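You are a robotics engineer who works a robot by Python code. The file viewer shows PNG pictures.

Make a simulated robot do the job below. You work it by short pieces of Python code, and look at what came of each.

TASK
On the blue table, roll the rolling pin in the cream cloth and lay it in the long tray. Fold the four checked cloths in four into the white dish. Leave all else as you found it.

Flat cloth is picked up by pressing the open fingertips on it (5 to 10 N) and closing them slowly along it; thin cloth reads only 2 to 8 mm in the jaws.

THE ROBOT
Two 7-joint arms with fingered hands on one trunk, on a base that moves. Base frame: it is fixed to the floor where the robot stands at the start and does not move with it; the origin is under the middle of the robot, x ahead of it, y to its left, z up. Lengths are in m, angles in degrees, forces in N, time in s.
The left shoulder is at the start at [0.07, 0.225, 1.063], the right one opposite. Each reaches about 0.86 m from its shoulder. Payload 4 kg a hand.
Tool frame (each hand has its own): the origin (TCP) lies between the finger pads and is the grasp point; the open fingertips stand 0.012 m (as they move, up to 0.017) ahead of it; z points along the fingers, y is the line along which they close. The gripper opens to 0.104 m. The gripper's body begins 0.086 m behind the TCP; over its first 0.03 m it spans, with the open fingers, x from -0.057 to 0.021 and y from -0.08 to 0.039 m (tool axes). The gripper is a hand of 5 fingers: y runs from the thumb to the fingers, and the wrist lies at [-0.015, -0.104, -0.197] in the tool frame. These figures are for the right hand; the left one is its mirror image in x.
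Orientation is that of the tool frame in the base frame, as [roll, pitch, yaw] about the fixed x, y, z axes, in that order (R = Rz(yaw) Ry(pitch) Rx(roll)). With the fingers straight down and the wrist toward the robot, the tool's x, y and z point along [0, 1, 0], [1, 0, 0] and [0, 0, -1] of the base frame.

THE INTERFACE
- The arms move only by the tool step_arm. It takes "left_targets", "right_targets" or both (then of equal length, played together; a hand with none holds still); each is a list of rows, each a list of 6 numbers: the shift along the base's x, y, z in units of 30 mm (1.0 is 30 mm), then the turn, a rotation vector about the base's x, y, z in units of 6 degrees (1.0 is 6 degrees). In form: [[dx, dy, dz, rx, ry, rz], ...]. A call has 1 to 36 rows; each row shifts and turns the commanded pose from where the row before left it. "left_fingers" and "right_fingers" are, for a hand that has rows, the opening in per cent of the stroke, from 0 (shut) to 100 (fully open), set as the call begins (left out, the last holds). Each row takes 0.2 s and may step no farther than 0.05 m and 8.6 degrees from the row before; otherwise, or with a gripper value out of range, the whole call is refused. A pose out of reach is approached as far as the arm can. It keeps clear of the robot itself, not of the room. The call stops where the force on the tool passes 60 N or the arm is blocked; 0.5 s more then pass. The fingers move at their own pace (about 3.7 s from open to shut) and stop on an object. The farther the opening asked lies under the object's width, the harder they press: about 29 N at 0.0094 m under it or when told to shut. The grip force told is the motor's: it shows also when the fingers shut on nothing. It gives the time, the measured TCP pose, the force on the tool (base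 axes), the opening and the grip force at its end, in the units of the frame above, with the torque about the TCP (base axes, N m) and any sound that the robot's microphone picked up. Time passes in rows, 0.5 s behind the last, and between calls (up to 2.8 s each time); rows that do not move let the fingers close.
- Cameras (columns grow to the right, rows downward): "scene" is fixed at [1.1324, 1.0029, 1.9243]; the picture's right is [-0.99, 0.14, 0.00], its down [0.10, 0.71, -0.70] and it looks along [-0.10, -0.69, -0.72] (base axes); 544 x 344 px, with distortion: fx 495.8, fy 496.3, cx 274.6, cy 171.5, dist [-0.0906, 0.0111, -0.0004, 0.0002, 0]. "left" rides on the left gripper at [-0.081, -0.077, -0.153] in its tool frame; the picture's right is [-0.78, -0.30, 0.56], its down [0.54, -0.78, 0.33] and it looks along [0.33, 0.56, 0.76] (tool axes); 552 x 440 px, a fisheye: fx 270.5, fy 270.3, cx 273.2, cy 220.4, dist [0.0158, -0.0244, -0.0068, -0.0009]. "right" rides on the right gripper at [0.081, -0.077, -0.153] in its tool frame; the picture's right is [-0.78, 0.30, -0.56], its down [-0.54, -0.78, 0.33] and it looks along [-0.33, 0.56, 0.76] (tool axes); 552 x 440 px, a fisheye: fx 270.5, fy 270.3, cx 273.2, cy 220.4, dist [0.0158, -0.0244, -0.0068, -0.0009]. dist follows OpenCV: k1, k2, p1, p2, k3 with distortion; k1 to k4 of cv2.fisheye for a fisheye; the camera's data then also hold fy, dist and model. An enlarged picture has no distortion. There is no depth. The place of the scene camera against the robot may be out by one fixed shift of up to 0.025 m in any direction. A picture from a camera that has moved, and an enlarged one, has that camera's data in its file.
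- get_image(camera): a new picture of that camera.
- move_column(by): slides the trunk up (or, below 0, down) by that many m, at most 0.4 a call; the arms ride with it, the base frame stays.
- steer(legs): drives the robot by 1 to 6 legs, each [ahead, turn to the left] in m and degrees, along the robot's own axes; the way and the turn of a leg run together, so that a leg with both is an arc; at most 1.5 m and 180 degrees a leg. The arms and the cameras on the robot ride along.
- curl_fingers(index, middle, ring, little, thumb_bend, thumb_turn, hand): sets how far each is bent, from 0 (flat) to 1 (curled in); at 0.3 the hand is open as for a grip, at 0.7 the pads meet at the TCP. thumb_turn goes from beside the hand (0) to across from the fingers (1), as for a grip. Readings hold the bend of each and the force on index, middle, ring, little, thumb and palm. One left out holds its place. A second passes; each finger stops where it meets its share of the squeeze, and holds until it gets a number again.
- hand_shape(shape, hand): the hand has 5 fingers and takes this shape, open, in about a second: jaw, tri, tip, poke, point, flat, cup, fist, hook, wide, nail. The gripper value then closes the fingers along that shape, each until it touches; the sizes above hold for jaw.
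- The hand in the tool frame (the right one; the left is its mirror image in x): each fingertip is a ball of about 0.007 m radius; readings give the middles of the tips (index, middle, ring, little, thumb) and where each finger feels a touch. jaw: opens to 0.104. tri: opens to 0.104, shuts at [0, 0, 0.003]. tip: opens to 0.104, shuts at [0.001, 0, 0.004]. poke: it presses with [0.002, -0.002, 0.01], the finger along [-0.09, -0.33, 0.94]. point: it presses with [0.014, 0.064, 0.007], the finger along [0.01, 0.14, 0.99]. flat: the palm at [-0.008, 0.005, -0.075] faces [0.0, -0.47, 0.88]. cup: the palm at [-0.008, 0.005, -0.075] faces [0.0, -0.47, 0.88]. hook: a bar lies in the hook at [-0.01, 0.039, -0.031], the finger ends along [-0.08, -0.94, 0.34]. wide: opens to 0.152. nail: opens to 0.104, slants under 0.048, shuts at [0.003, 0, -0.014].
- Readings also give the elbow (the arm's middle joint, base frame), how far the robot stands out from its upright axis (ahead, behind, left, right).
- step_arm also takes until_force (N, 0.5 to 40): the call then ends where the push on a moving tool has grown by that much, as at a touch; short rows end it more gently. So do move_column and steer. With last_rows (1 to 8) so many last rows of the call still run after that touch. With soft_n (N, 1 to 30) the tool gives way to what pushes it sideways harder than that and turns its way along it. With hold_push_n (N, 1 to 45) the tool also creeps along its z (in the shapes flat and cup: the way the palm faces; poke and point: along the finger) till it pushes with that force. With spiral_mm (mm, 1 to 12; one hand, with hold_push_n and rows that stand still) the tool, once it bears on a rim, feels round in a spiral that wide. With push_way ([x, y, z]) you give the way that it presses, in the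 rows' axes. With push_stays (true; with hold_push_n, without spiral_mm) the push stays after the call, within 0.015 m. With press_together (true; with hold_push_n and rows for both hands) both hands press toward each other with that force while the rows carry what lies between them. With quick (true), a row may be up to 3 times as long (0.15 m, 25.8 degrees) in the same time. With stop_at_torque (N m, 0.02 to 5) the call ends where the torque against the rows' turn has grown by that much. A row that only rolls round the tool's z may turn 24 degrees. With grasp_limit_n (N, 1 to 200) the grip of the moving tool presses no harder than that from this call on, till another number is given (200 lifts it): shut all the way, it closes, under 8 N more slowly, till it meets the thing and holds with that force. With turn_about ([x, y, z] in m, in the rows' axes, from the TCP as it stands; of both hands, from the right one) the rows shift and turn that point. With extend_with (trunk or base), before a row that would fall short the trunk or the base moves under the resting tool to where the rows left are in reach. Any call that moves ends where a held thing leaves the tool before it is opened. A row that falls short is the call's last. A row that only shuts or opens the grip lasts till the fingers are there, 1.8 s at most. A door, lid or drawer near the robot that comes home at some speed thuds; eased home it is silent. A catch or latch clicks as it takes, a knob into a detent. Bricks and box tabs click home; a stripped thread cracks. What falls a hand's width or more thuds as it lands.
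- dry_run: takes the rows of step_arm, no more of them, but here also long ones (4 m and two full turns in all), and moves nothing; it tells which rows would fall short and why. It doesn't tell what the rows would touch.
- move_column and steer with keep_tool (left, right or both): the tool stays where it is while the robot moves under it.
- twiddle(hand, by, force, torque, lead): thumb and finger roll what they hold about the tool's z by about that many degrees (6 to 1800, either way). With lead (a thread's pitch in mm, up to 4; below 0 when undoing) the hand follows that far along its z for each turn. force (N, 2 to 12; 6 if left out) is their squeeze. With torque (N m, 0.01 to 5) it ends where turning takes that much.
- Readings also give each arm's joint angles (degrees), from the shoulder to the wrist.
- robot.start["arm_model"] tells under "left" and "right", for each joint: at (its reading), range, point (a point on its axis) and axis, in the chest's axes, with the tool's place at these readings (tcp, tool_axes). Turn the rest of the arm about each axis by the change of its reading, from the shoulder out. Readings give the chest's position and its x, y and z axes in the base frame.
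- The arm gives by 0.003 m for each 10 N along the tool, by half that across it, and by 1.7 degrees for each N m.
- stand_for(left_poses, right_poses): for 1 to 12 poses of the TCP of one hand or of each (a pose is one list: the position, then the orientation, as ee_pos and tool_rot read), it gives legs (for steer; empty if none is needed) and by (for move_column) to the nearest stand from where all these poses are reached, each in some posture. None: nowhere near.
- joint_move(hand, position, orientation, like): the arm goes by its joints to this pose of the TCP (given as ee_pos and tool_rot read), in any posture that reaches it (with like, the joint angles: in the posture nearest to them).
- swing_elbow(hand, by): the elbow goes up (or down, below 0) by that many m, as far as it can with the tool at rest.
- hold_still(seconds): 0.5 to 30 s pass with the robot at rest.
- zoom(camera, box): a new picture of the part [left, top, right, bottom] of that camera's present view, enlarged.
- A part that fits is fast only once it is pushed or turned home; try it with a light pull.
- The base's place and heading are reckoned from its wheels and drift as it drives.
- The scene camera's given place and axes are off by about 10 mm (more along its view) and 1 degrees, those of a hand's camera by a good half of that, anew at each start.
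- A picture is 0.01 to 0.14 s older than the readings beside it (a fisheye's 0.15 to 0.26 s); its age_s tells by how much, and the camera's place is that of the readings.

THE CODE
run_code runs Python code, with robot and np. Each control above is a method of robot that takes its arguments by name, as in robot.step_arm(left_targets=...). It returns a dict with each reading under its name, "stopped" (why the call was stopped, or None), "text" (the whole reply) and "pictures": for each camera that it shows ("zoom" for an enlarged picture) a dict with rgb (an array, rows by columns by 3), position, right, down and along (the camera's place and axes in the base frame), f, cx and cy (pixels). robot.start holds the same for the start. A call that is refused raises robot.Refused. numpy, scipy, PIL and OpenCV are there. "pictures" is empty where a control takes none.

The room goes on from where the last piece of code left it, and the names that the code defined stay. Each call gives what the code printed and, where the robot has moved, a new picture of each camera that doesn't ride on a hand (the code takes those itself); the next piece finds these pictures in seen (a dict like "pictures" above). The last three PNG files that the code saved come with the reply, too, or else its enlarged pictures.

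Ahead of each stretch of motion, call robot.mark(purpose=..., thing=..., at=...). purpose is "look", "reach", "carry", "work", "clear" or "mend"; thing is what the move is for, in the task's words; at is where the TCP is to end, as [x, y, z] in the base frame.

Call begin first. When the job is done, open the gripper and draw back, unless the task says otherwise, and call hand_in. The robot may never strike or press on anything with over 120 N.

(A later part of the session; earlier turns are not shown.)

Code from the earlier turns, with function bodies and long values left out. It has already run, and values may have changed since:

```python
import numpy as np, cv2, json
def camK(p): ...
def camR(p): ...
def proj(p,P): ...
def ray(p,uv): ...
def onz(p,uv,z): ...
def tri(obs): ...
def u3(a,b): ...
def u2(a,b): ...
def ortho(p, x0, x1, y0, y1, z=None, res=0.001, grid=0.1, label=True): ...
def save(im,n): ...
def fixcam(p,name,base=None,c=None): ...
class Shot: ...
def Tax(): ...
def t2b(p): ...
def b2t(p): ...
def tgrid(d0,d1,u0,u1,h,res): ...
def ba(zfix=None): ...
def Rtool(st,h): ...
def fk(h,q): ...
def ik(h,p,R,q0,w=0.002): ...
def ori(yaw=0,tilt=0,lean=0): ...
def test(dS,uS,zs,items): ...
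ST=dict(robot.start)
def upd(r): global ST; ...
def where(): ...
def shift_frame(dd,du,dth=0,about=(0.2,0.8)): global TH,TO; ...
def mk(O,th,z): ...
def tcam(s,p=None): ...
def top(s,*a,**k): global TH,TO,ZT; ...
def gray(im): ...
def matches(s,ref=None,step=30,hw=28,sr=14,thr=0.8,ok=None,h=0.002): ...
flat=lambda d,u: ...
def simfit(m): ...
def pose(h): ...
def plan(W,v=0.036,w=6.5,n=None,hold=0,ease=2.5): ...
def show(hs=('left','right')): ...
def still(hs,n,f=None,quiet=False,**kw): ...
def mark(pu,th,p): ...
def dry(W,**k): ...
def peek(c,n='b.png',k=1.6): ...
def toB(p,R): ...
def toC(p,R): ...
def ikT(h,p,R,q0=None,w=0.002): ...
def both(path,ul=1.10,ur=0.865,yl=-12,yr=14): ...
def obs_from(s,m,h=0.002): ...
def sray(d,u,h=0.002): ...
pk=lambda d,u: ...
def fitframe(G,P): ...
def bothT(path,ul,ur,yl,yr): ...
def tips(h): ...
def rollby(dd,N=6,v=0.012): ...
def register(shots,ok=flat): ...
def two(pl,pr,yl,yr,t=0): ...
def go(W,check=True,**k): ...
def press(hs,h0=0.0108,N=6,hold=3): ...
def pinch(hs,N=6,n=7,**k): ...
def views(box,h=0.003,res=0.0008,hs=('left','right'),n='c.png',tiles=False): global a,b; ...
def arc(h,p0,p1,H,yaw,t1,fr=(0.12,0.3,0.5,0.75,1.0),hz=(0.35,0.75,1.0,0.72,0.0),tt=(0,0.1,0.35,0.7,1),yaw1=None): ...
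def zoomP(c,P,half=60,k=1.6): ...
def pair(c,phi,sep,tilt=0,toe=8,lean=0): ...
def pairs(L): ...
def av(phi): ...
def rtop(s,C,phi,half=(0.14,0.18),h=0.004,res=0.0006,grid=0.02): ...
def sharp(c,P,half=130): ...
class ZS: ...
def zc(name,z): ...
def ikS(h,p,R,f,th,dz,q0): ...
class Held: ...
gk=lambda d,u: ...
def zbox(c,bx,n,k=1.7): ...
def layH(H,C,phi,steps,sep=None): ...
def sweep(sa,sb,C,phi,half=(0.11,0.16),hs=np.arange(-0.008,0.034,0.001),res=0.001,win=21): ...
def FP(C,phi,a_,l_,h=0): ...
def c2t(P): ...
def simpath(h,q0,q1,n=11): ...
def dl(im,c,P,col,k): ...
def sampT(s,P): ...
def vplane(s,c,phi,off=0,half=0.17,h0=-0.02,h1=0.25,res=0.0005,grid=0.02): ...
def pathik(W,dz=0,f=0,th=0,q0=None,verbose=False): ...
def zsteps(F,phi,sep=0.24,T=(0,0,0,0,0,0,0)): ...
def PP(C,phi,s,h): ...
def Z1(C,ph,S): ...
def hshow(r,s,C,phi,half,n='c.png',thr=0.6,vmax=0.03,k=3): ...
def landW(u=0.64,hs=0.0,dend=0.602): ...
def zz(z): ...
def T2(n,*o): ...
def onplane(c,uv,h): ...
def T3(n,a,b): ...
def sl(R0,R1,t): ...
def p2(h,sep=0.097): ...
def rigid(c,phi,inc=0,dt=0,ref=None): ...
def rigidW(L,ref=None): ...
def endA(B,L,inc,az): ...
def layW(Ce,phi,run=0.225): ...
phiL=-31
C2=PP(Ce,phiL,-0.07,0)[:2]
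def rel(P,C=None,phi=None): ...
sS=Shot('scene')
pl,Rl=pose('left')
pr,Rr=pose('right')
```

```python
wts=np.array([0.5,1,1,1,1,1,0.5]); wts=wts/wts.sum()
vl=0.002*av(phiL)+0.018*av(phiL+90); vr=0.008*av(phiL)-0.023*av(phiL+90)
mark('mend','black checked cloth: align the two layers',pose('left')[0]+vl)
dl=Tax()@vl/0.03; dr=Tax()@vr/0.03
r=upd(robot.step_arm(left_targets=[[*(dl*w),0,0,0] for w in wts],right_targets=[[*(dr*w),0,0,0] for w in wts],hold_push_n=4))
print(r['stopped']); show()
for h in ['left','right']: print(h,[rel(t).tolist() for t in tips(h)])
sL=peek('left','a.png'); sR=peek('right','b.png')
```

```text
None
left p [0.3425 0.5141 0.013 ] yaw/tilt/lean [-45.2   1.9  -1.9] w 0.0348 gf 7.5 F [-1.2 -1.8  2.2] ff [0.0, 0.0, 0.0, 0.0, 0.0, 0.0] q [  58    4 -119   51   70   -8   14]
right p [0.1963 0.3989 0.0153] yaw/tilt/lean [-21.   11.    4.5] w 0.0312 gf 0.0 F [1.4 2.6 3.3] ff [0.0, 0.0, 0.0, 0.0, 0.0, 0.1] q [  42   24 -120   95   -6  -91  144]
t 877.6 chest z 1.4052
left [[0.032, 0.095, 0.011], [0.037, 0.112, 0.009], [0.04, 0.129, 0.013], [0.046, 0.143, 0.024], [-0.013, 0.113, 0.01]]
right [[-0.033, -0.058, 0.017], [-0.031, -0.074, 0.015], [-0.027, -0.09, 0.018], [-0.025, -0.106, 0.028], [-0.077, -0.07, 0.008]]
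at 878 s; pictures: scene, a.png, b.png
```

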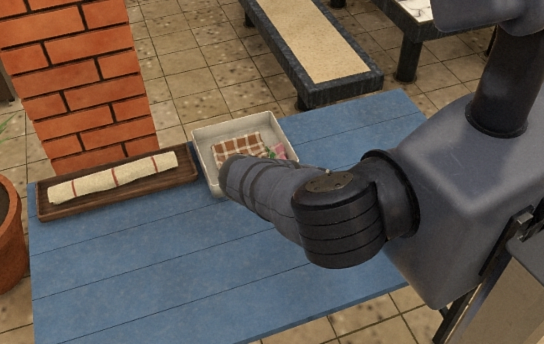

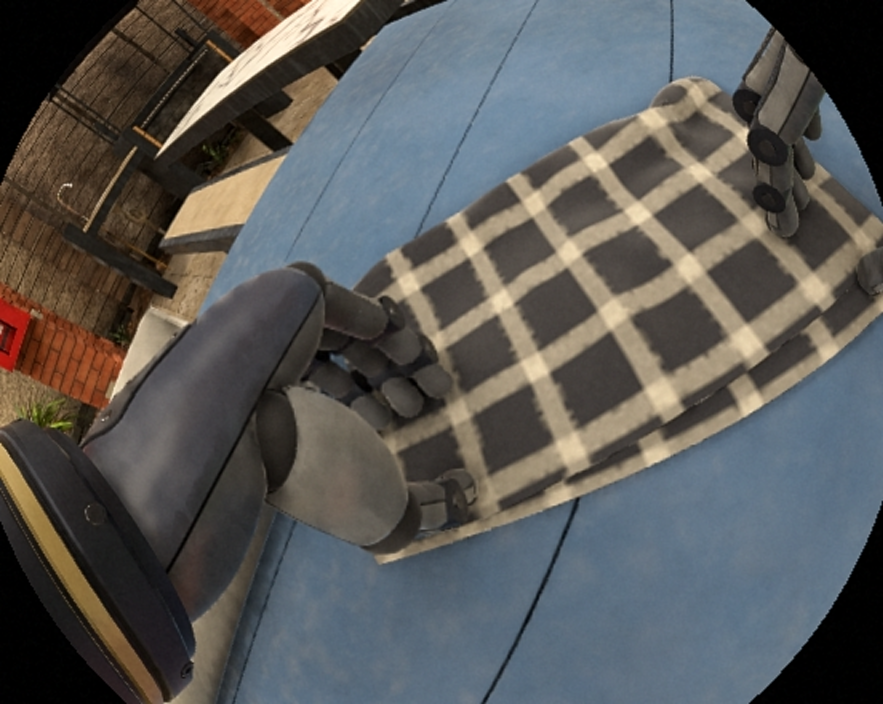

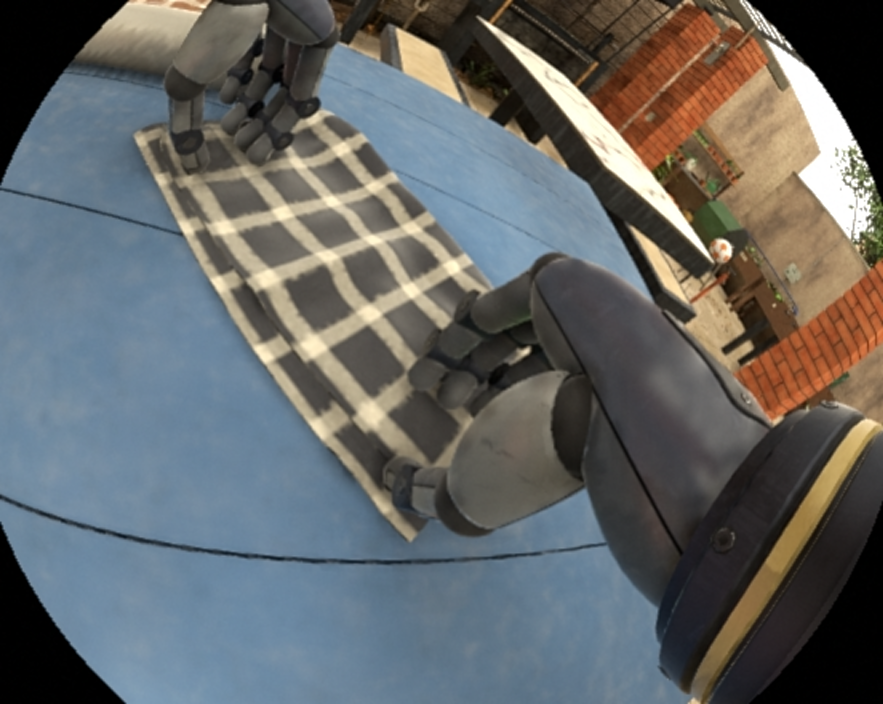

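```python
sL=Shot('left'); sR=Shot('right')
save(rtop(sL,C2,phiL,half=(0.17,0.22),res=0.0005),'a.png'); save(rtop(sR,C2,phiL,half=(0.17,0.22),res=0.0005),'b.png')
```

```text
at 878 s; pictures: a.png, b.png
```

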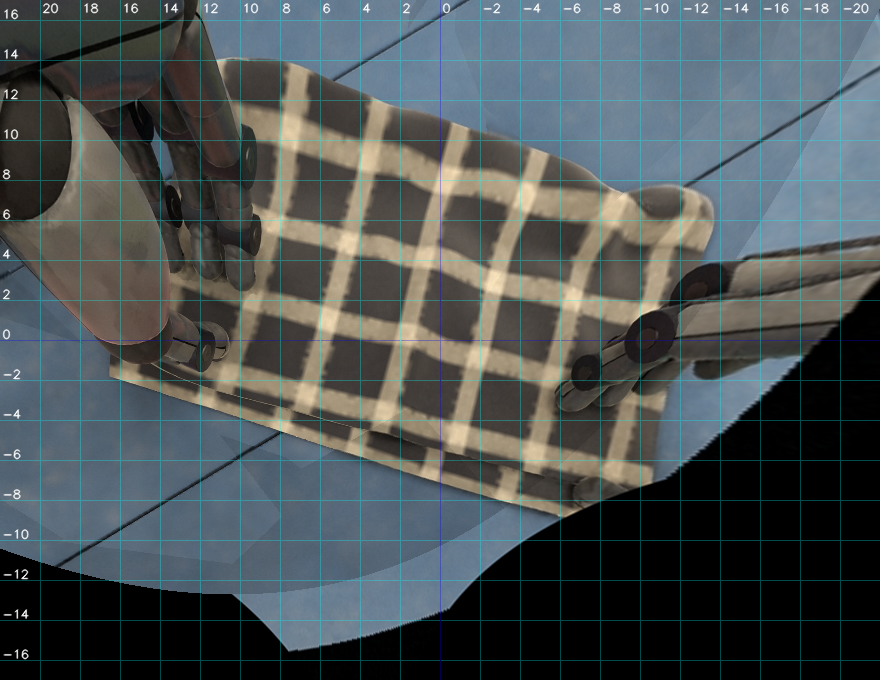

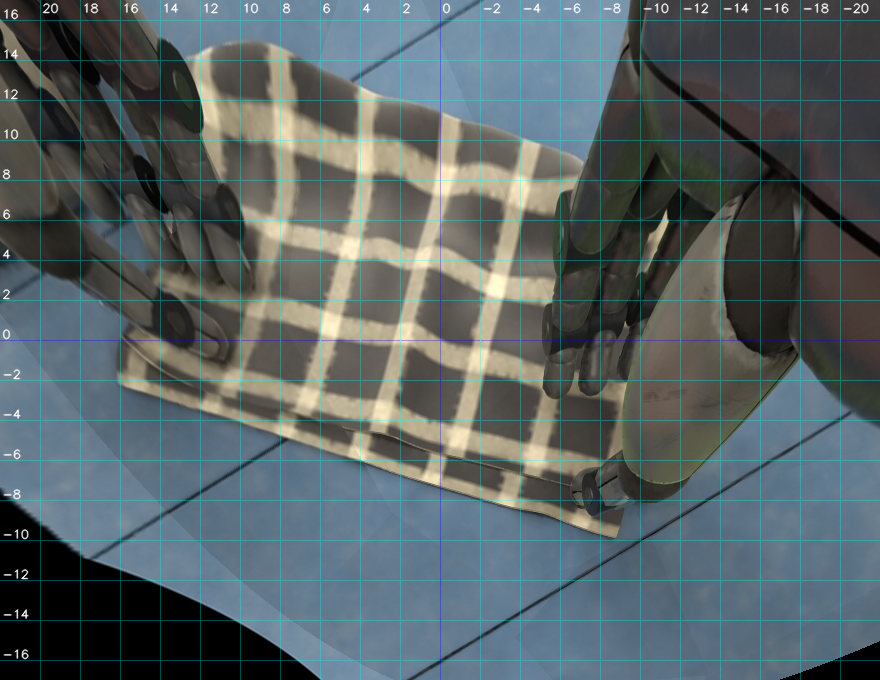

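```python
phC=-48
def ne(n,e,h=0): return FP(C2,phC,n,e,h)
c=ne(0.0345,0.0175,0.04); print(c)
pl,Rl=pose('left'); pr,Rr=pose('right')
W=pairs([(ne(0.02,0.02,0.05),-2,0.16,4,14,6),(ne(0.03,0.018,0.048),24,0.125,3,15,8),(c,42,0.097,2.5,15,9)])
W['left'].insert(0,(pl+[0,0,0.025],Rl)); W['right'].insert(0,(pr+[0,0,0.025],Rr))
for h in W: print(h,[p.round(3).tolist() for p,_ in W[h]])
a=plan(W); r=robot.dry_run(**a); print(len(a['left_targets'])); print(r['text'][:2000])
```

```text
[0.3141 0.4141 0.04  ]
left [[0.343, 0.514, 0.038], [0.309, 0.507, 0.05], [0.286, 0.475, 0.048], [0.282, 0.45, 0.04]]
right [[0.196, 0.399, 0.04], [0.303, 0.347, 0.05], [0.337, 0.361, 0.048], [0.347, 0.378, 0.04]]
16
every row is in reach
left fingertips at the last pose, as now bent (base frame): [[0.773, 0.173, 0.838], [0.787, 0.182, 0.836], [0.799, 0.195, 0.837], [0.813, 0.204, 0.846], [0.756, 0.205, 0.838]]
right fingertips at the last pose, as now bent (base frame): [[0.729, 0.112, 0.837], [0.722, 0.097, 0.834], [0.717, 0.08, 0.836], [0.711, 0.066, 0.846], [0.682, 0.123, 0.835]]
at 878 s; pictures: scene
```

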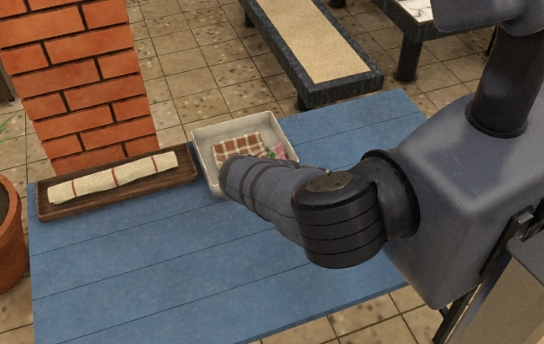

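```python
mark('reach','black checked cloth: midline for the second fold',c)
go({h:W[h][:1] for h in W},n=3,ease=1,quiet=True,check=False)
go({h:W[h][1:] for h in W},f={'left':54,'right':54})
sL=Shot('left'); sR=Shot('right')
save(rtop(sL,C2,phC,half=(0.15,0.19),res=0.0005),'a.png'); save(rtop(sR,C2,phC,half=(0.15,0.19),res=0.0005),'b.png')
for h in ['left','right']: print(h,[rel(t,C2,phC).tolist() for t in tips(h)])
```

```text
["left joints allow a turn about the tool's z of: [0.0, -90.0]", "right joints allow a turn about the tool's z of: [120.0, -360.0]"]
["left joints allow a turn about the tool's z of: [160.0, 0.0]", "right joints allow a turn about the tool's z of: [180.0, -60.0]"]
left p [0.2812 0.4505 0.0398] yaw/tilt/lean [27.2  2.6 -9. ] w 0.0553 gf 0.0 F [0.8 1.2 0.7] ff [0.1, 0.1, 0.1, 0.0, 0.0, 0.0] q [ 25  -4 -75  66 -18 -71 101]
right p [0.3467 0.378  0.0398] yaw/tilt/lean [57.1  2.4  8.9] w 0.0566 gf 0.2 F [ 0.2 -1.   0.3] ff [0.1, 0.0, 0.0, 0.1, 0.0, 0.0] q [  59   39 -114   69  -29   12  107]
t 882.8 chest z 1.4046
left [[0.001, 0.05, 0.039], [-0.015, 0.054, 0.036], [-0.032, 0.058, 0.037], [-0.047, 0.064, 0.047], [-0.023, -0.017, 0.035]]
right [[0.068, 0.05, 0.038], [0.084, 0.055, 0.035], [0.101, 0.058, 0.036], [0.117, 0.064, 0.046], [0.092, -0.018, 0.035]]
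at 883 s; pictures: scene, a.png, b.png
```

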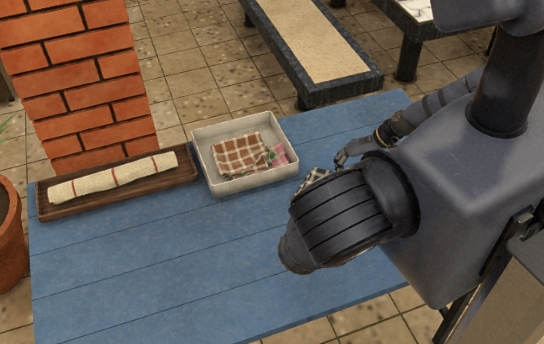

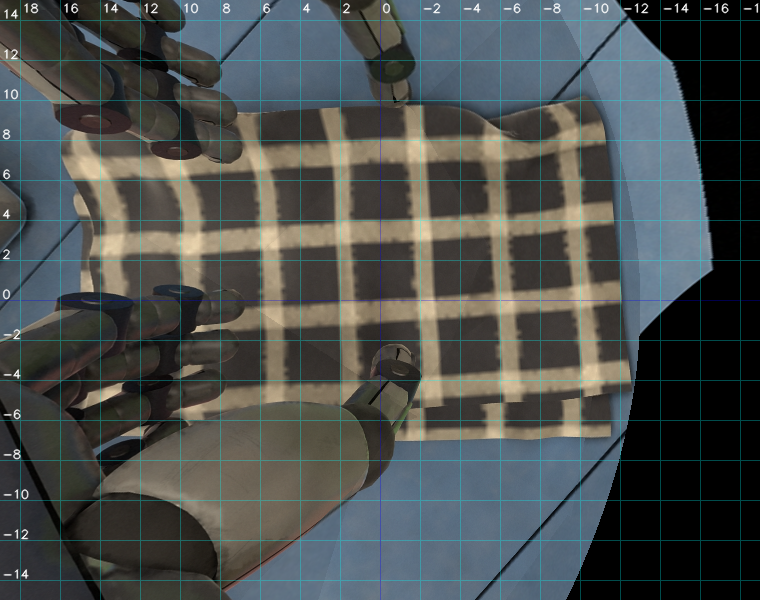

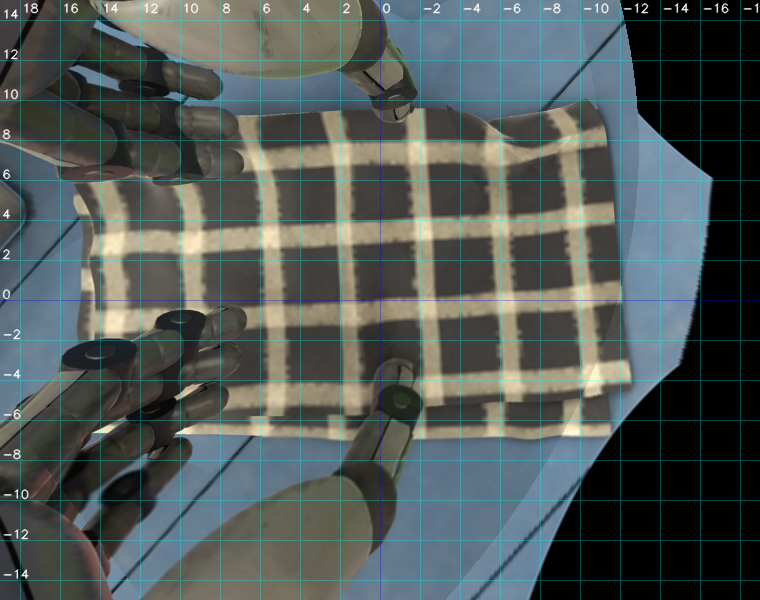

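```python
c=ne(0.0265,0.0158,0.02)
L,_=pair(c,44,0.097,2.9,15,9); _,Rr_=pair(c,44,0.097,2.5,15,9)
mark('reach','black checked cloth: midline for the second fold',c*[1,1,0]+[0,0,0.012])
go({'left':[L],'right':[Rr_]},n=3,ease=1,quiet=True)
press(['left','right'],0.012,7)
for h in ['left','right']: print(h,[rel(t,C2,phC).tolist() for t in tips(h)])
mark('work','black checked cloth: pinch',c*[1,1,0]+[0,0,0.012])
pinch(['left','right'],7,12)
sL=peek('left','a.png'); sR=peek('right','b.png')
```

```text
["left joints allow a turn about the tool's z of: [150.0, 0.0]", "right joints allow a turn about the tool's z of: [170.0, -50.0]"]
["left joints allow a turn about the tool's z of: [150.0, 0.0]", "right joints allow a turn about the tool's z of: [170.0, -50.0]"]
left p [0.2737 0.4529 0.0139] yaw/tilt/lean [28.7  2.6 -9.6] w 0.0564 gf 0.0 F [0.5 1.6 7.8] ff [0.1, 0.0, 0.1, 0.0, 0.0, 0.0] q [ 27  -5 -81  60 -16 -69 108]
right p [0.3411 0.3847 0.0128] yaw/tilt/lean [58.7  2.5  8.9] w 0.0566 gf 0.1 F [-0.2 -2.2  5.3] ff [0.1, 0.0, 0.0, 0.0, 0.0, 0.0] q [  53   36 -108   62  -29   15  102]
t 885.1 chest z 1.4049
left [[-0.006, 0.046, 0.013], [-0.023, 0.05, 0.01], [-0.039, 0.054, 0.01], [-0.055, 0.059, 0.02], [-0.029, -0.021, 0.01]]
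right [[0.059, 0.05, 0.011], [0.074, 0.055, 0.008], [0.091, 0.059, 0.009], [0.107, 0.065, 0.019], [0.085, -0.018, 0.008]]
["left joints allow a turn about the tool's z of: [150.0, 0.0]", "right joints allow a turn about the tool's z of: [170.0, -50.0]"]
left p [0.2746 0.4531 0.0146] yaw/tilt/lean [28.8  3.1 -9.7] w 0.0 gf 29.0 F [1.3 1.5 7.2] ff [0.0, 0.0, 0.0, 0.1, 0.0, 0.0] q [ 27  -5 -81  60 -17 -69 109]
right p [0.3399 0.3869 0.0139] yaw/tilt/lean [58.8  3.   9. ] w 0.0 gf 28.9 F [-0.5  2.7  7. ] ff [0.0, 0.0, 0.0, 0.0, 0.1, 0.1] q [  53   36 -108   62  -29   15  101]
t 890.1 chest z 1.4049
left [[-0.0077, 0.0032, 0.0046], [0.0068, 0.0043, 0.0049], [0.0279, -0.0007, 0.0003], [-0.0008, -0.0107, 0.0036]]
right [[0.006, 0.0023, 0.0041], [-0.013, 0.0041, 0.0037], [-0.0282, 0.0002, 0.0001], [-0.0001, -0.013, 0.0026]]
at 890 s; pictures: scene, a.png, b.png
```

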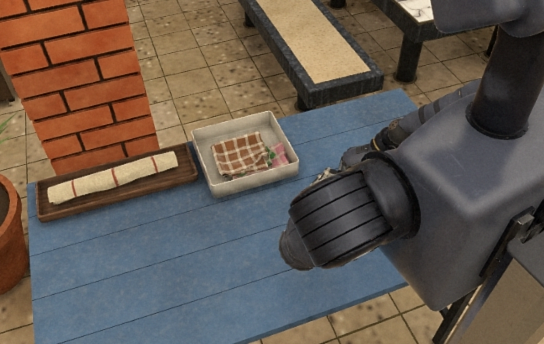

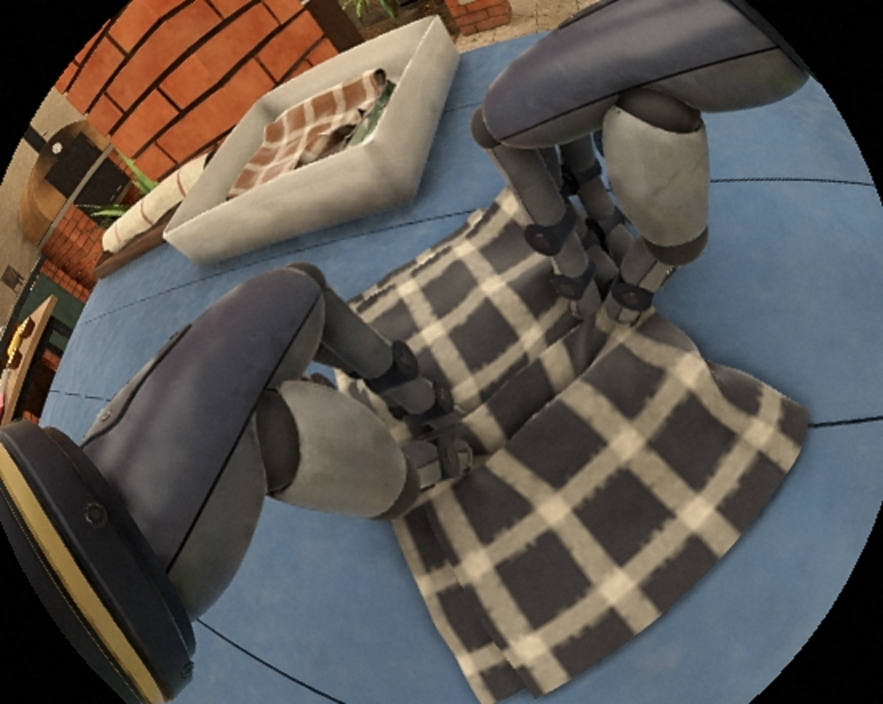

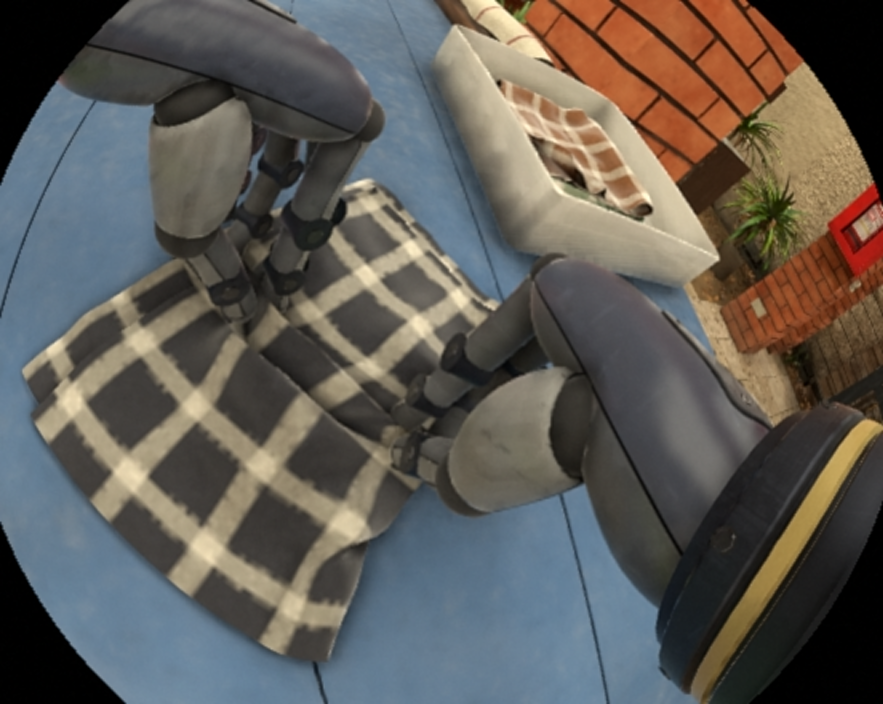

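```python
H=Held(); print(H.c,H.phi,H.sep)
c0=H.c.copy()
W=H.at([([c0[0],c0[1],0.05],H.phi,0,H.sep),([c0[0],c0[1],0.11],H.phi,0,H.sep),([c0[0],c0[1]+0.003,0.155],H.phi-2,0,H.sep)])
mark('work','black checked cloth: second fold',[c0[0],c0[1],0.155])
go(W,v=0.022)
for h in ['left','right']: print(h,np.array(ST[h+'_fingertips'])[[0,1,2,4]].round(4).tolist())
sL=peek('left','a.png'); sR=peek('right','b.png')
```

```text
[0.3072 0.42   0.0142] 44.61019791137491 0.09301575135427331
["left joints allow a turn about the tool's z of: [200.0, -30.0]", "right joints allow a turn about the tool's z of: [10.0, -360.0]"]
left p [0.2759 0.457  0.1512] yaw/tilt/lean [27.   2.7 -9.1] w 0.0 gf 28.7 F [ 1.6 -1.2 -0.4] ff [0.0, 0.0, 0.0, 0.0, 0.1, 0.1] q [ 37   2 -82  89  -3 -91 102]
right p [0.3392 0.3865 0.1513] yaw/tilt/lean [56.7  2.6  9.2] w 0.0 gf 29.4 F [-1.6  1.4 -1.3] ff [0.1, 0.1, 0.1, 0.0, 0.1, 0.1] q [  86   44 -135   92  -26    4  119]
t 892.4 chest z 1.4052
left [[-0.0077, 0.0032, 0.0046], [0.0068, 0.0043, 0.0049], [0.0279, -0.0007, 0.0003], [-0.0008, -0.0107, 0.0036]]
right [[0.006, 0.0023, 0.0041], [-0.0141, 0.004, 0.0039], [-0.0281, -0.0003, 0.0013], [-0.0003, -0.0127, 0.0034]]
at 893 s; pictures: scene, a.png, b.png
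```

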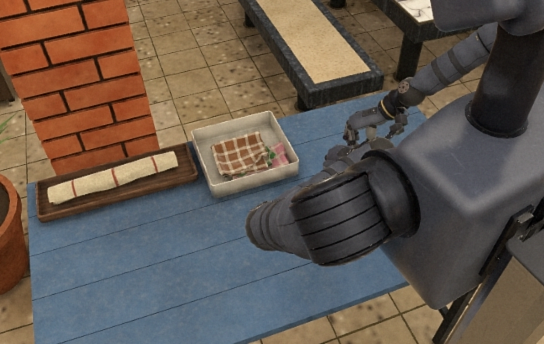

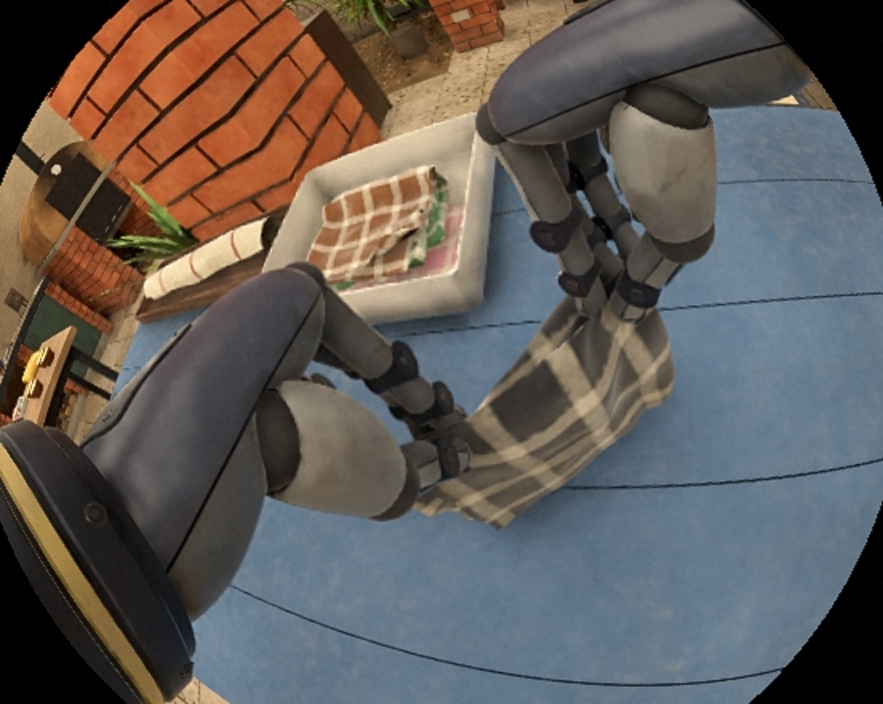

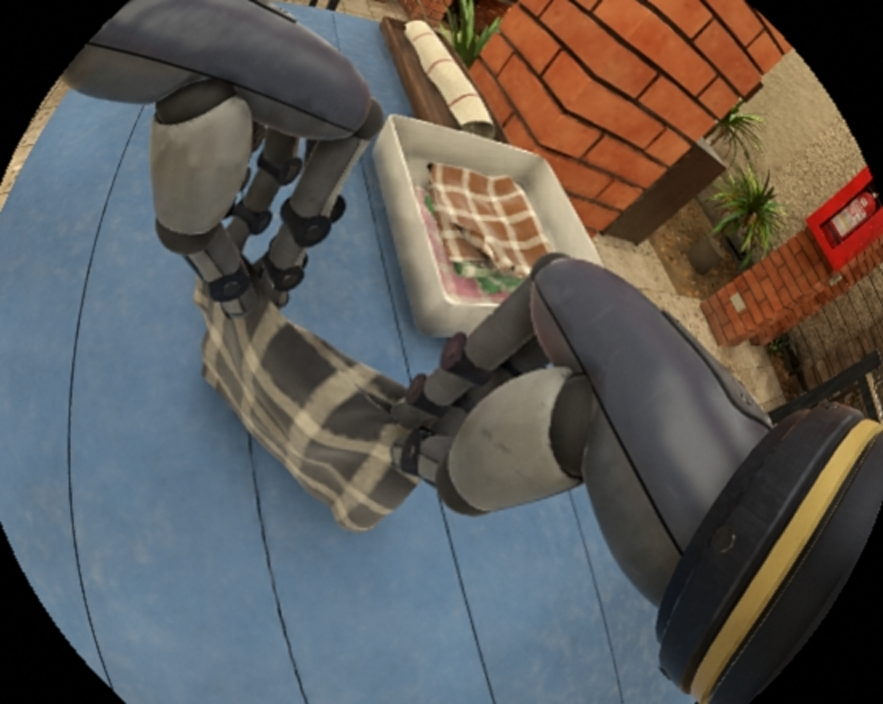

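```python
z1=robot.zoom(camera='right',box=[100,150,280,340])['pictures']['zoom']; save(z1['rgb'],'a.png')
z2=robot.zoom(camera='left',box=[170,70,320,200])['pictures']['zoom']; save(z2['rgb'],'b.png')
z3=robot.zoom(camera='right',box=[240,80,380,200])['pictures']['zoom']; save(z3['rgb'],'c.png')
```

```text
at 894 s; pictures: a.png, b.png, c.png
```

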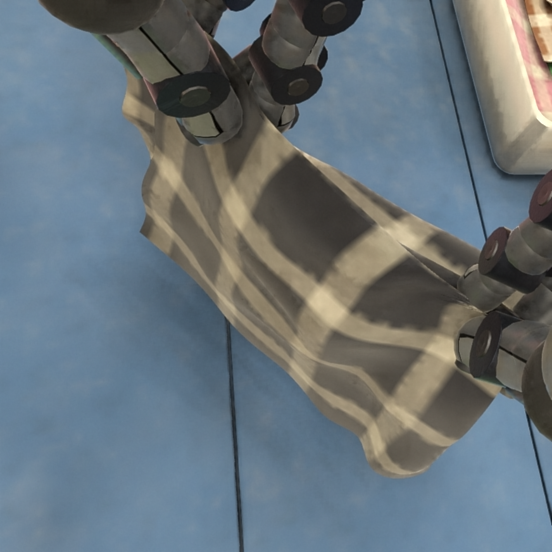

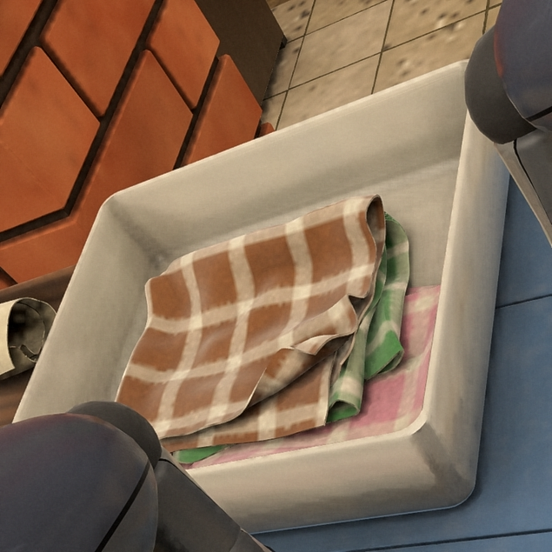

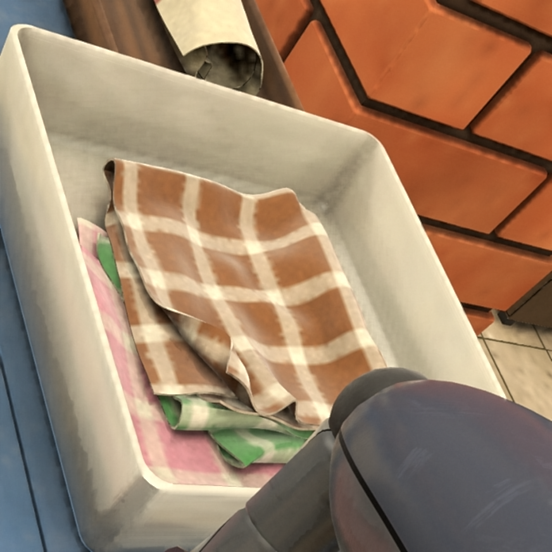

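```python
z,s=zoomP('scene',[0.55,0.65,0.03],half=50); save(z['rgb'],'a.png')
sL=Shot('left'); sR=Shot('right')
save(top(sL,0.42,0.69,0.50,0.80,h=0.025,res=0.0004,grid=0.02),'b.png')
save(top(sR,0.42,0.69,0.50,0.80,h=0.025,res=0.0004,grid=0.02),'c.png')
```

```text
at 894 s; pictures: a.png, b.png, c.png
```

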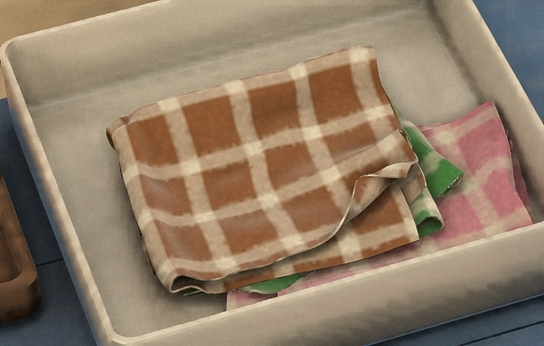

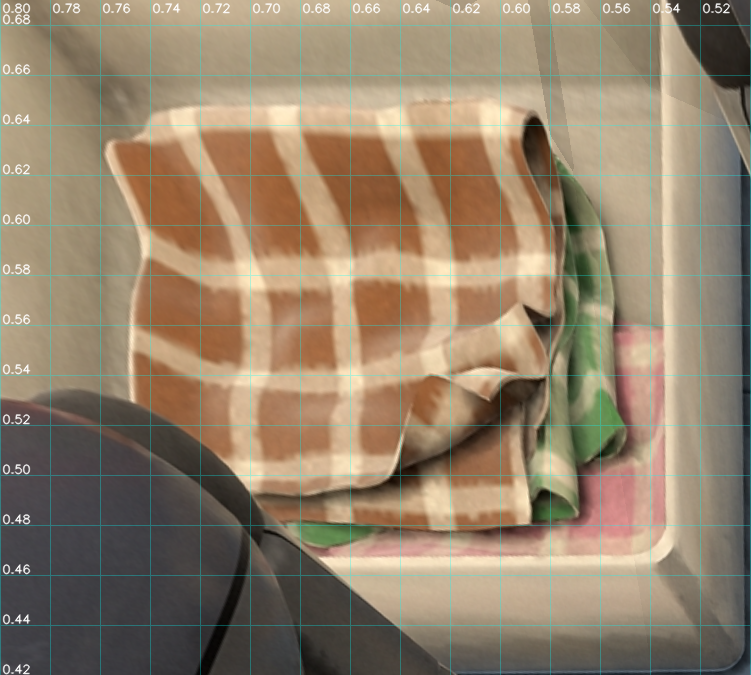

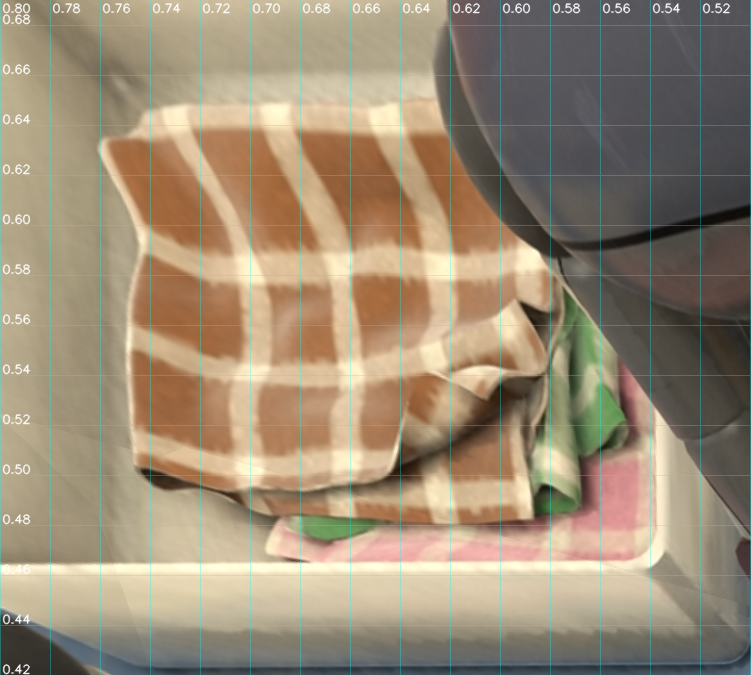

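```python
H=Held(); print(H.c,H.phi,H.sep)
LAY=[([0.275,0.52,0.162],28,0,H.sep),([0.225,0.625,0.152],12,0,H.sep),([0.238,0.66,0.122],8,1,H.sep),([0.29,0.668,0.078],8,4,H.sep),([0.325,0.673,0.042],8,7,H.sep),([0.335,0.675,0.024],8,8,H.sep)]
W=H.at(LAY)
for dz in [0,-0.05,-0.1,-0.15,-0.2]:
    print(dz,pathik(W,dz))
pl_end=W['left'][-1]; pr_end=W['right'][-1]
for dz in [0,-0.05,-0.1,-0.15,-0.2,-0.26]:
    out=[]
    for yaw,tilt in [(10,5),(25,5),(25,15),(40,10)]:
        Wr={'right':[pr_end,([0.40,0.61,0.12],ori(yaw,tilt,0)),([0.545,0.605,0.08],ori(yaw,tilt,0)),([0.545,0.605,0.035],ori(yaw,tilt,0)),([0.49,0.60,0.035],ori(yaw,tilt,0))]}
        out.append(pathik(Wr,dz)['right'])
    print(dz,out)
a=plan(W); r=robot.dry_run(**a); print(r['text'][:600])
```

```text
[0.3075 0.4218 0.1512] 41.91290863523142 0.09476734669705594
0 {'left': (np.float64(27.0), 0.0), 'right': (np.float64(28.0), 0.0)}
-0.05 {'left': (np.float64(19.0), 0.0), 'right': (np.float64(30.0), 0.0)}
-0.1 {'left': (np.float64(13.0), 0.0), 'right': (np.float64(24.0), 0.0)}
-0.15 {'left': (np.float64(8.0), 0.0), 'right': (np.float64(20.0), 0.0)}
-0.2 {'left': (np.float64(5.0), 0.0), 'right': (np.float64(17.0), 0.0)}
0 [(np.float64(5.0), 0.0621), (np.float64(5.0), 0.0603), (np.float64(5.0), 0.0483), (np.float64(5.0), 0.06)]
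-0.05 [(np.float64(5.0), 0.0343), (np.float64(5.0), 0.0323), (np.float64(5.0), 0.0186), (np.float64(5.0), 0.0313)]
-0.1 [(np.float64(5.0), 0.0102), (np.float64(5.0), 0.0081), (np.float64(19.0), 0.0), (np.float64(5.0), 0.006)]
-0.15 [(np.float64(16.0), 0.0), (np.float64(20.0), 0.0), (np.float64(26.0), 0.0), (np.float64(24.0), 0.0)]
-0.2 [(np.float64(21.0), 0.0), (np.float64(25.0), 0.0), (np.float64(30.0), 0.0), (np.float64(29.0), 0.0)]
-0.26 [(np.float64(25.0), 0.0), (np.float64(28.0), 0.0), (np.float64(33.0), 0.0), (np.float64(32.0), 0.0)]
every row is in reach
left fingertips at the last pose, as now bent (base frame): [[1.035, 0.192, 0.823], [1.049, 0.191, 0.82], [1.07, 0.198, 0.821], [1.086, 0.198, 0.832], [1.04, 0.206, 0.819]]
right fingertips at the last pose, as now bent (base frame): [[0.959, 0.167, 0.822], [0.944, 0.154, 0.82], [0.93, 0.149, 0.82], [0.916, 0.14, 0.832], [0.946, 0.175, 0.82]]
at 894 s; pictures: scene
```

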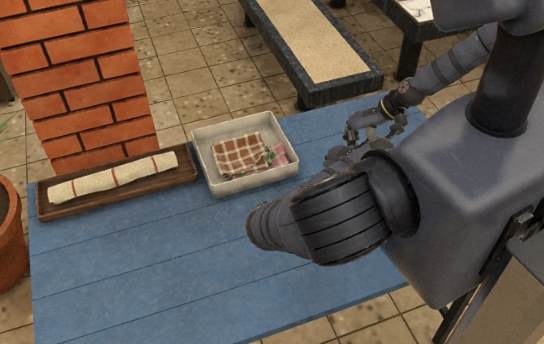

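```python
mark('mend','black checked cloth: rest it on the table to free the right hand',[0.335,0.675,0.024])
go(W,v=0.03)
for h in ['left','right']: print(h,np.array(ST[h+'_fingertips'])[[0,1,2,4]].round(4).tolist())
sL=peek('left','a.png'); sR=peek('right','b.png')
save(np.hstack([top(sL,0.16,0.42,0.55,0.82,h=0.008,res=0.0005,grid=0.02),top(sR,0.16,0.42,0.55,0.82,h=0.008,res=0.0005,grid=0.02)]),'c.png')
```

```text
["left joints allow a turn about the tool's z of: [90.0, -160.0]", "right joints allow a turn about the tool's z of: [60.0, -80.0]"]
left p [0.3273 0.7222 0.024 ] yaw/tilt/lean [-7.5 10.5 -6.9] w 0.0 gf 29.2 F [-0.3 -1.7  1.5] ff [0.0, 0.0, 0.1, 0.0, 0.0, 0.1] q [ 36  36 -81  73  -6 -19  80]
right p [0.3412 0.6286 0.0235] yaw/tilt/lean [23.2 10.3  7.1] w 0.0 gf 29.2 F [-0.4  1.2  0.3] ff [0.1, 0.0, 0.0, 0.0, 0.0, 0.0] q [  54    3 -118   59   -2  -38  114]
t 897.7 chest z 1.4051
left [[-0.0065, 0.0038, 0.0044], [0.0054, 0.0047, 0.0045], [0.0279, -0.0007, 0.0003], [-0.0008, -0.0107, 0.0036]]
right [[0.006, 0.0036, 0.0045], [-0.0141, 0.004, 0.0039], [-0.0281, -0.0003, 0.0013], [-0.0011, -0.0117, 0.0033]]
at 898 s; pictures: scene, a.png, b.png, c.png
```

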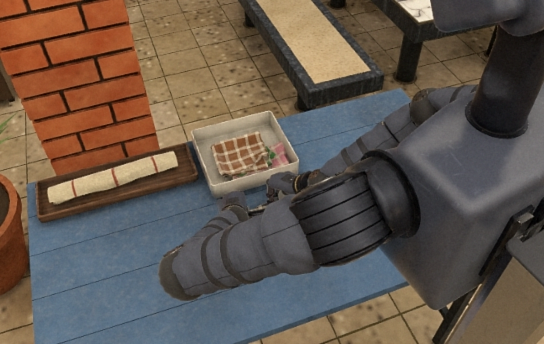

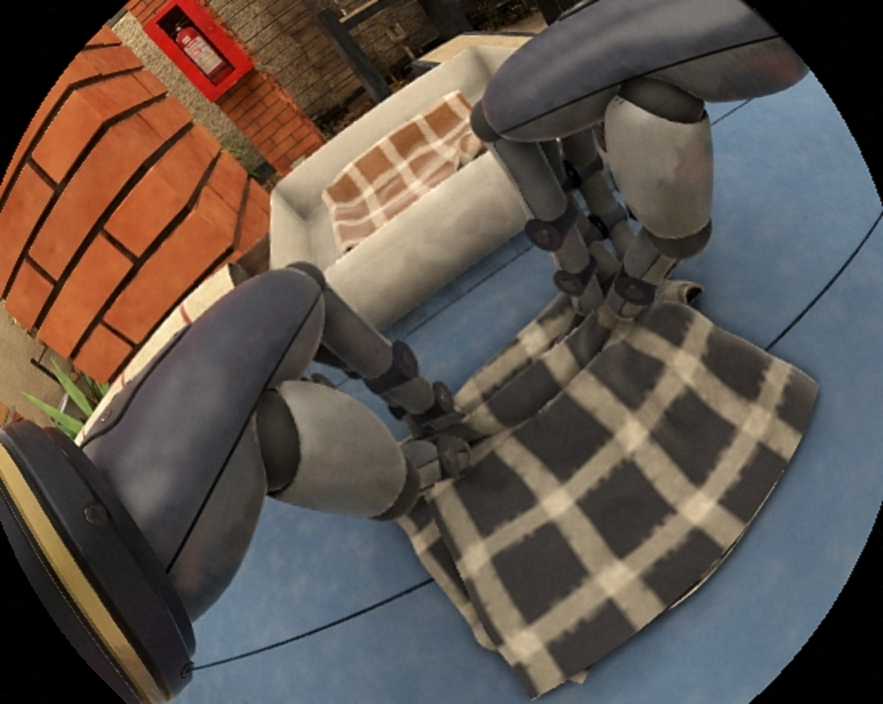

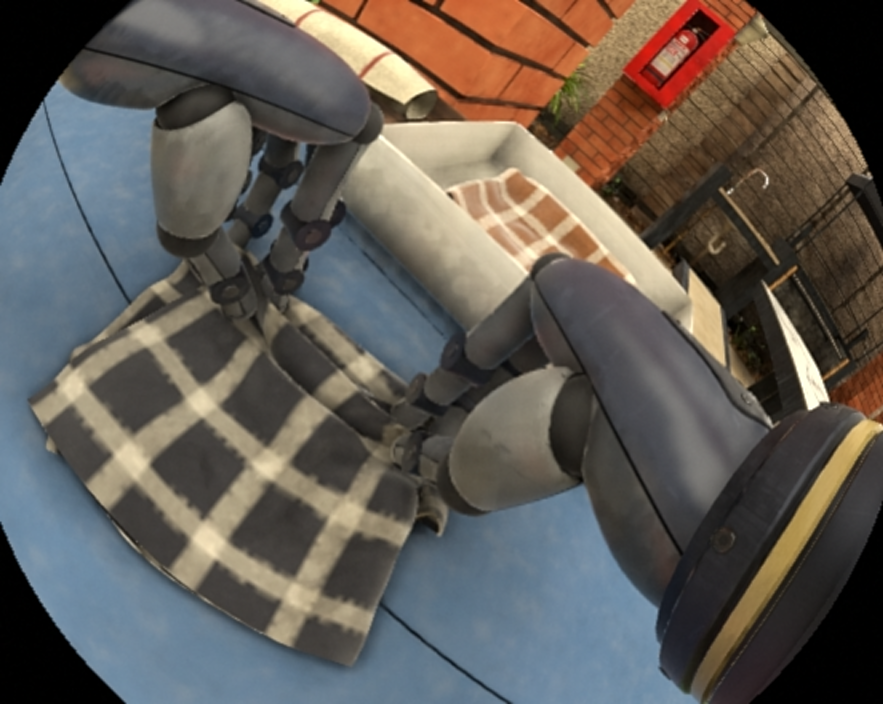

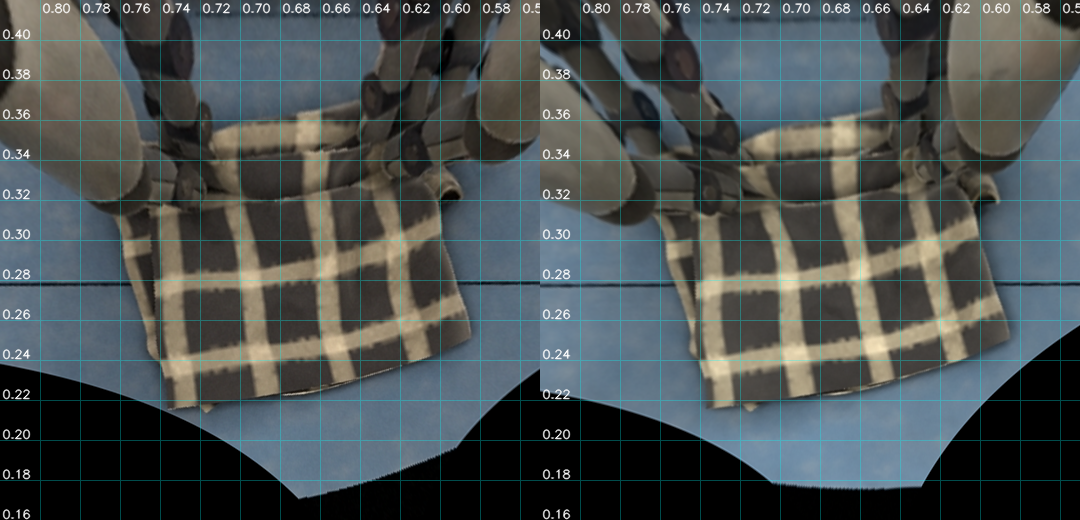

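```python
pr,Rr=pose('right'); BK=(pr.copy(),Rr.copy())
mark('mend','black checked cloth: free the right hand',pr+[0,0,0.08])
still(['right'],5,f={'right':40},quiet=True)
go({'right':[(pr+[0,-0.002,0.03],Rr),(pr+[0.01,-0.012,0.085],ori(25,10,3))]},quiet=True)
r=upd(robot.move_column(by=-0.14,keep_tool='both')); print(r['stopped']); show()
sL=peek('left','a.png'); sR=peek('right','b.png')
```

```text
["right joints allow a turn about the tool's z of: [60.0, -80.0]"]
["right joints allow a turn about the tool's z of: [90.0, -120.0]"]
None
left p [0.3276 0.7228 0.0245] yaw/tilt/lean [-7.6 10.5 -6.8] w 0.0 gf 29.5 F [ 0.1 -0.5  1. ] ff [0.0, 0.1, 0.1, 0.0, 0.0, 0.0] q [ 52  49 -89 100  13 -34  74]
right p [0.3512 0.6163 0.1097] yaw/tilt/lean [25.  10.2  3. ] w 0.0405 gf 0.0 F [ 0.9 -0.7 -0.2] ff [0.0, 0.0, 0.0, 0.1, 0.0, 0.1] q [  80   16 -111   98   24  -59   96]
t 903.7 chest z 1.2653
at 904 s; pictures: scene, a.png, b.png
```

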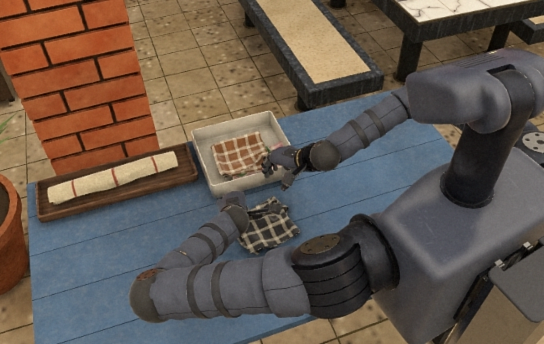

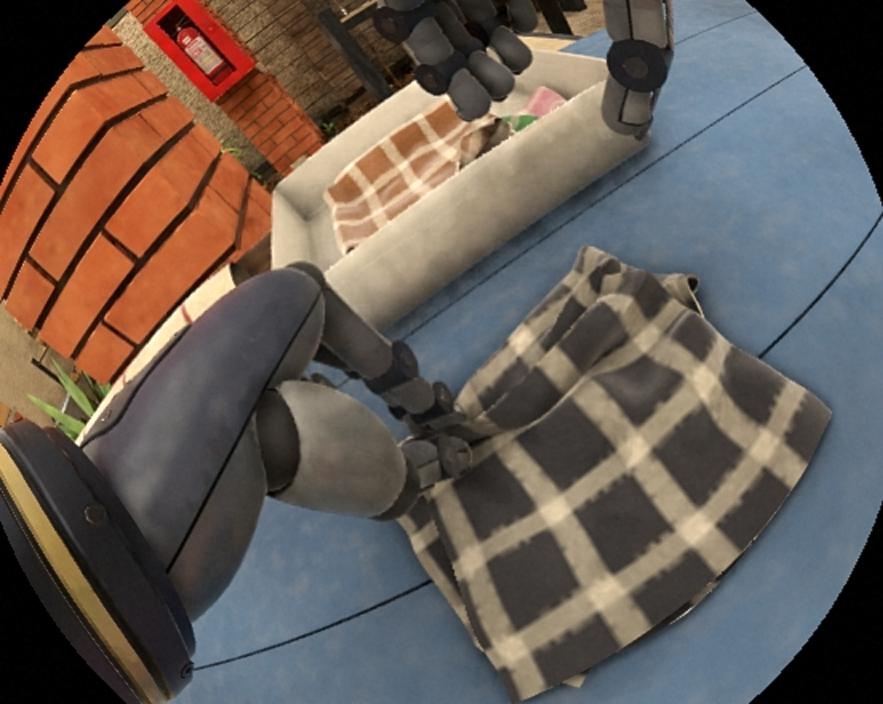

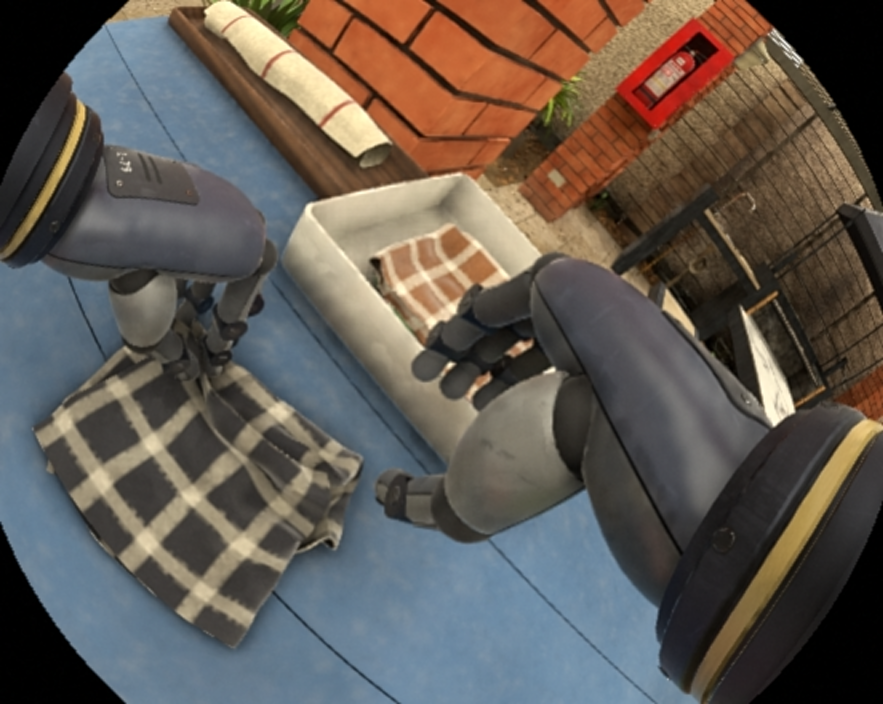

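```python
mark('mend','brown checked cloth: rucked corner',[0.51,0.595,0.075])
go({'right':[([0.44,0.603,0.108],ori(20,9,0)),([0.505,0.592,0.08],ori(15,8,0))]},f={'right':36})
sR=peek('right','a.png')
zR,s_=zoomP('right',[0.53,0.61,0.03],half=85); save(zR['rgb'],'b.png')
zS,s2_=zoomP('scene',[0.53,0.60,0.03],half=40); save(zS['rgb'],'c.png')
print(tips('right'))
```

```text
["right joints allow a turn about the tool's z of: [60.0, -30.0]"]
right p [0.5053 0.5918 0.079 ] yaw/tilt/lean [15.1  7.7  0. ] w 0.039 gf 0.1 F [-0.6 -1.4  0.5] ff [0.0, 0.1, 0.0, 0.1, 0.1, 0.0] q [  78    7 -110   60   40  -44   79]
t 905.6 chest z 1.2657
[[0.5288 0.6039 0.079 ]
 [0.5339 0.5879 0.0791]
 [0.5382 0.5729 0.083 ]
 [0.5416 0.557  0.0945]
 [0.4802 0.5842 0.0723]]
at 906 s; pictures: scene, a.png, b.png, c.png
```

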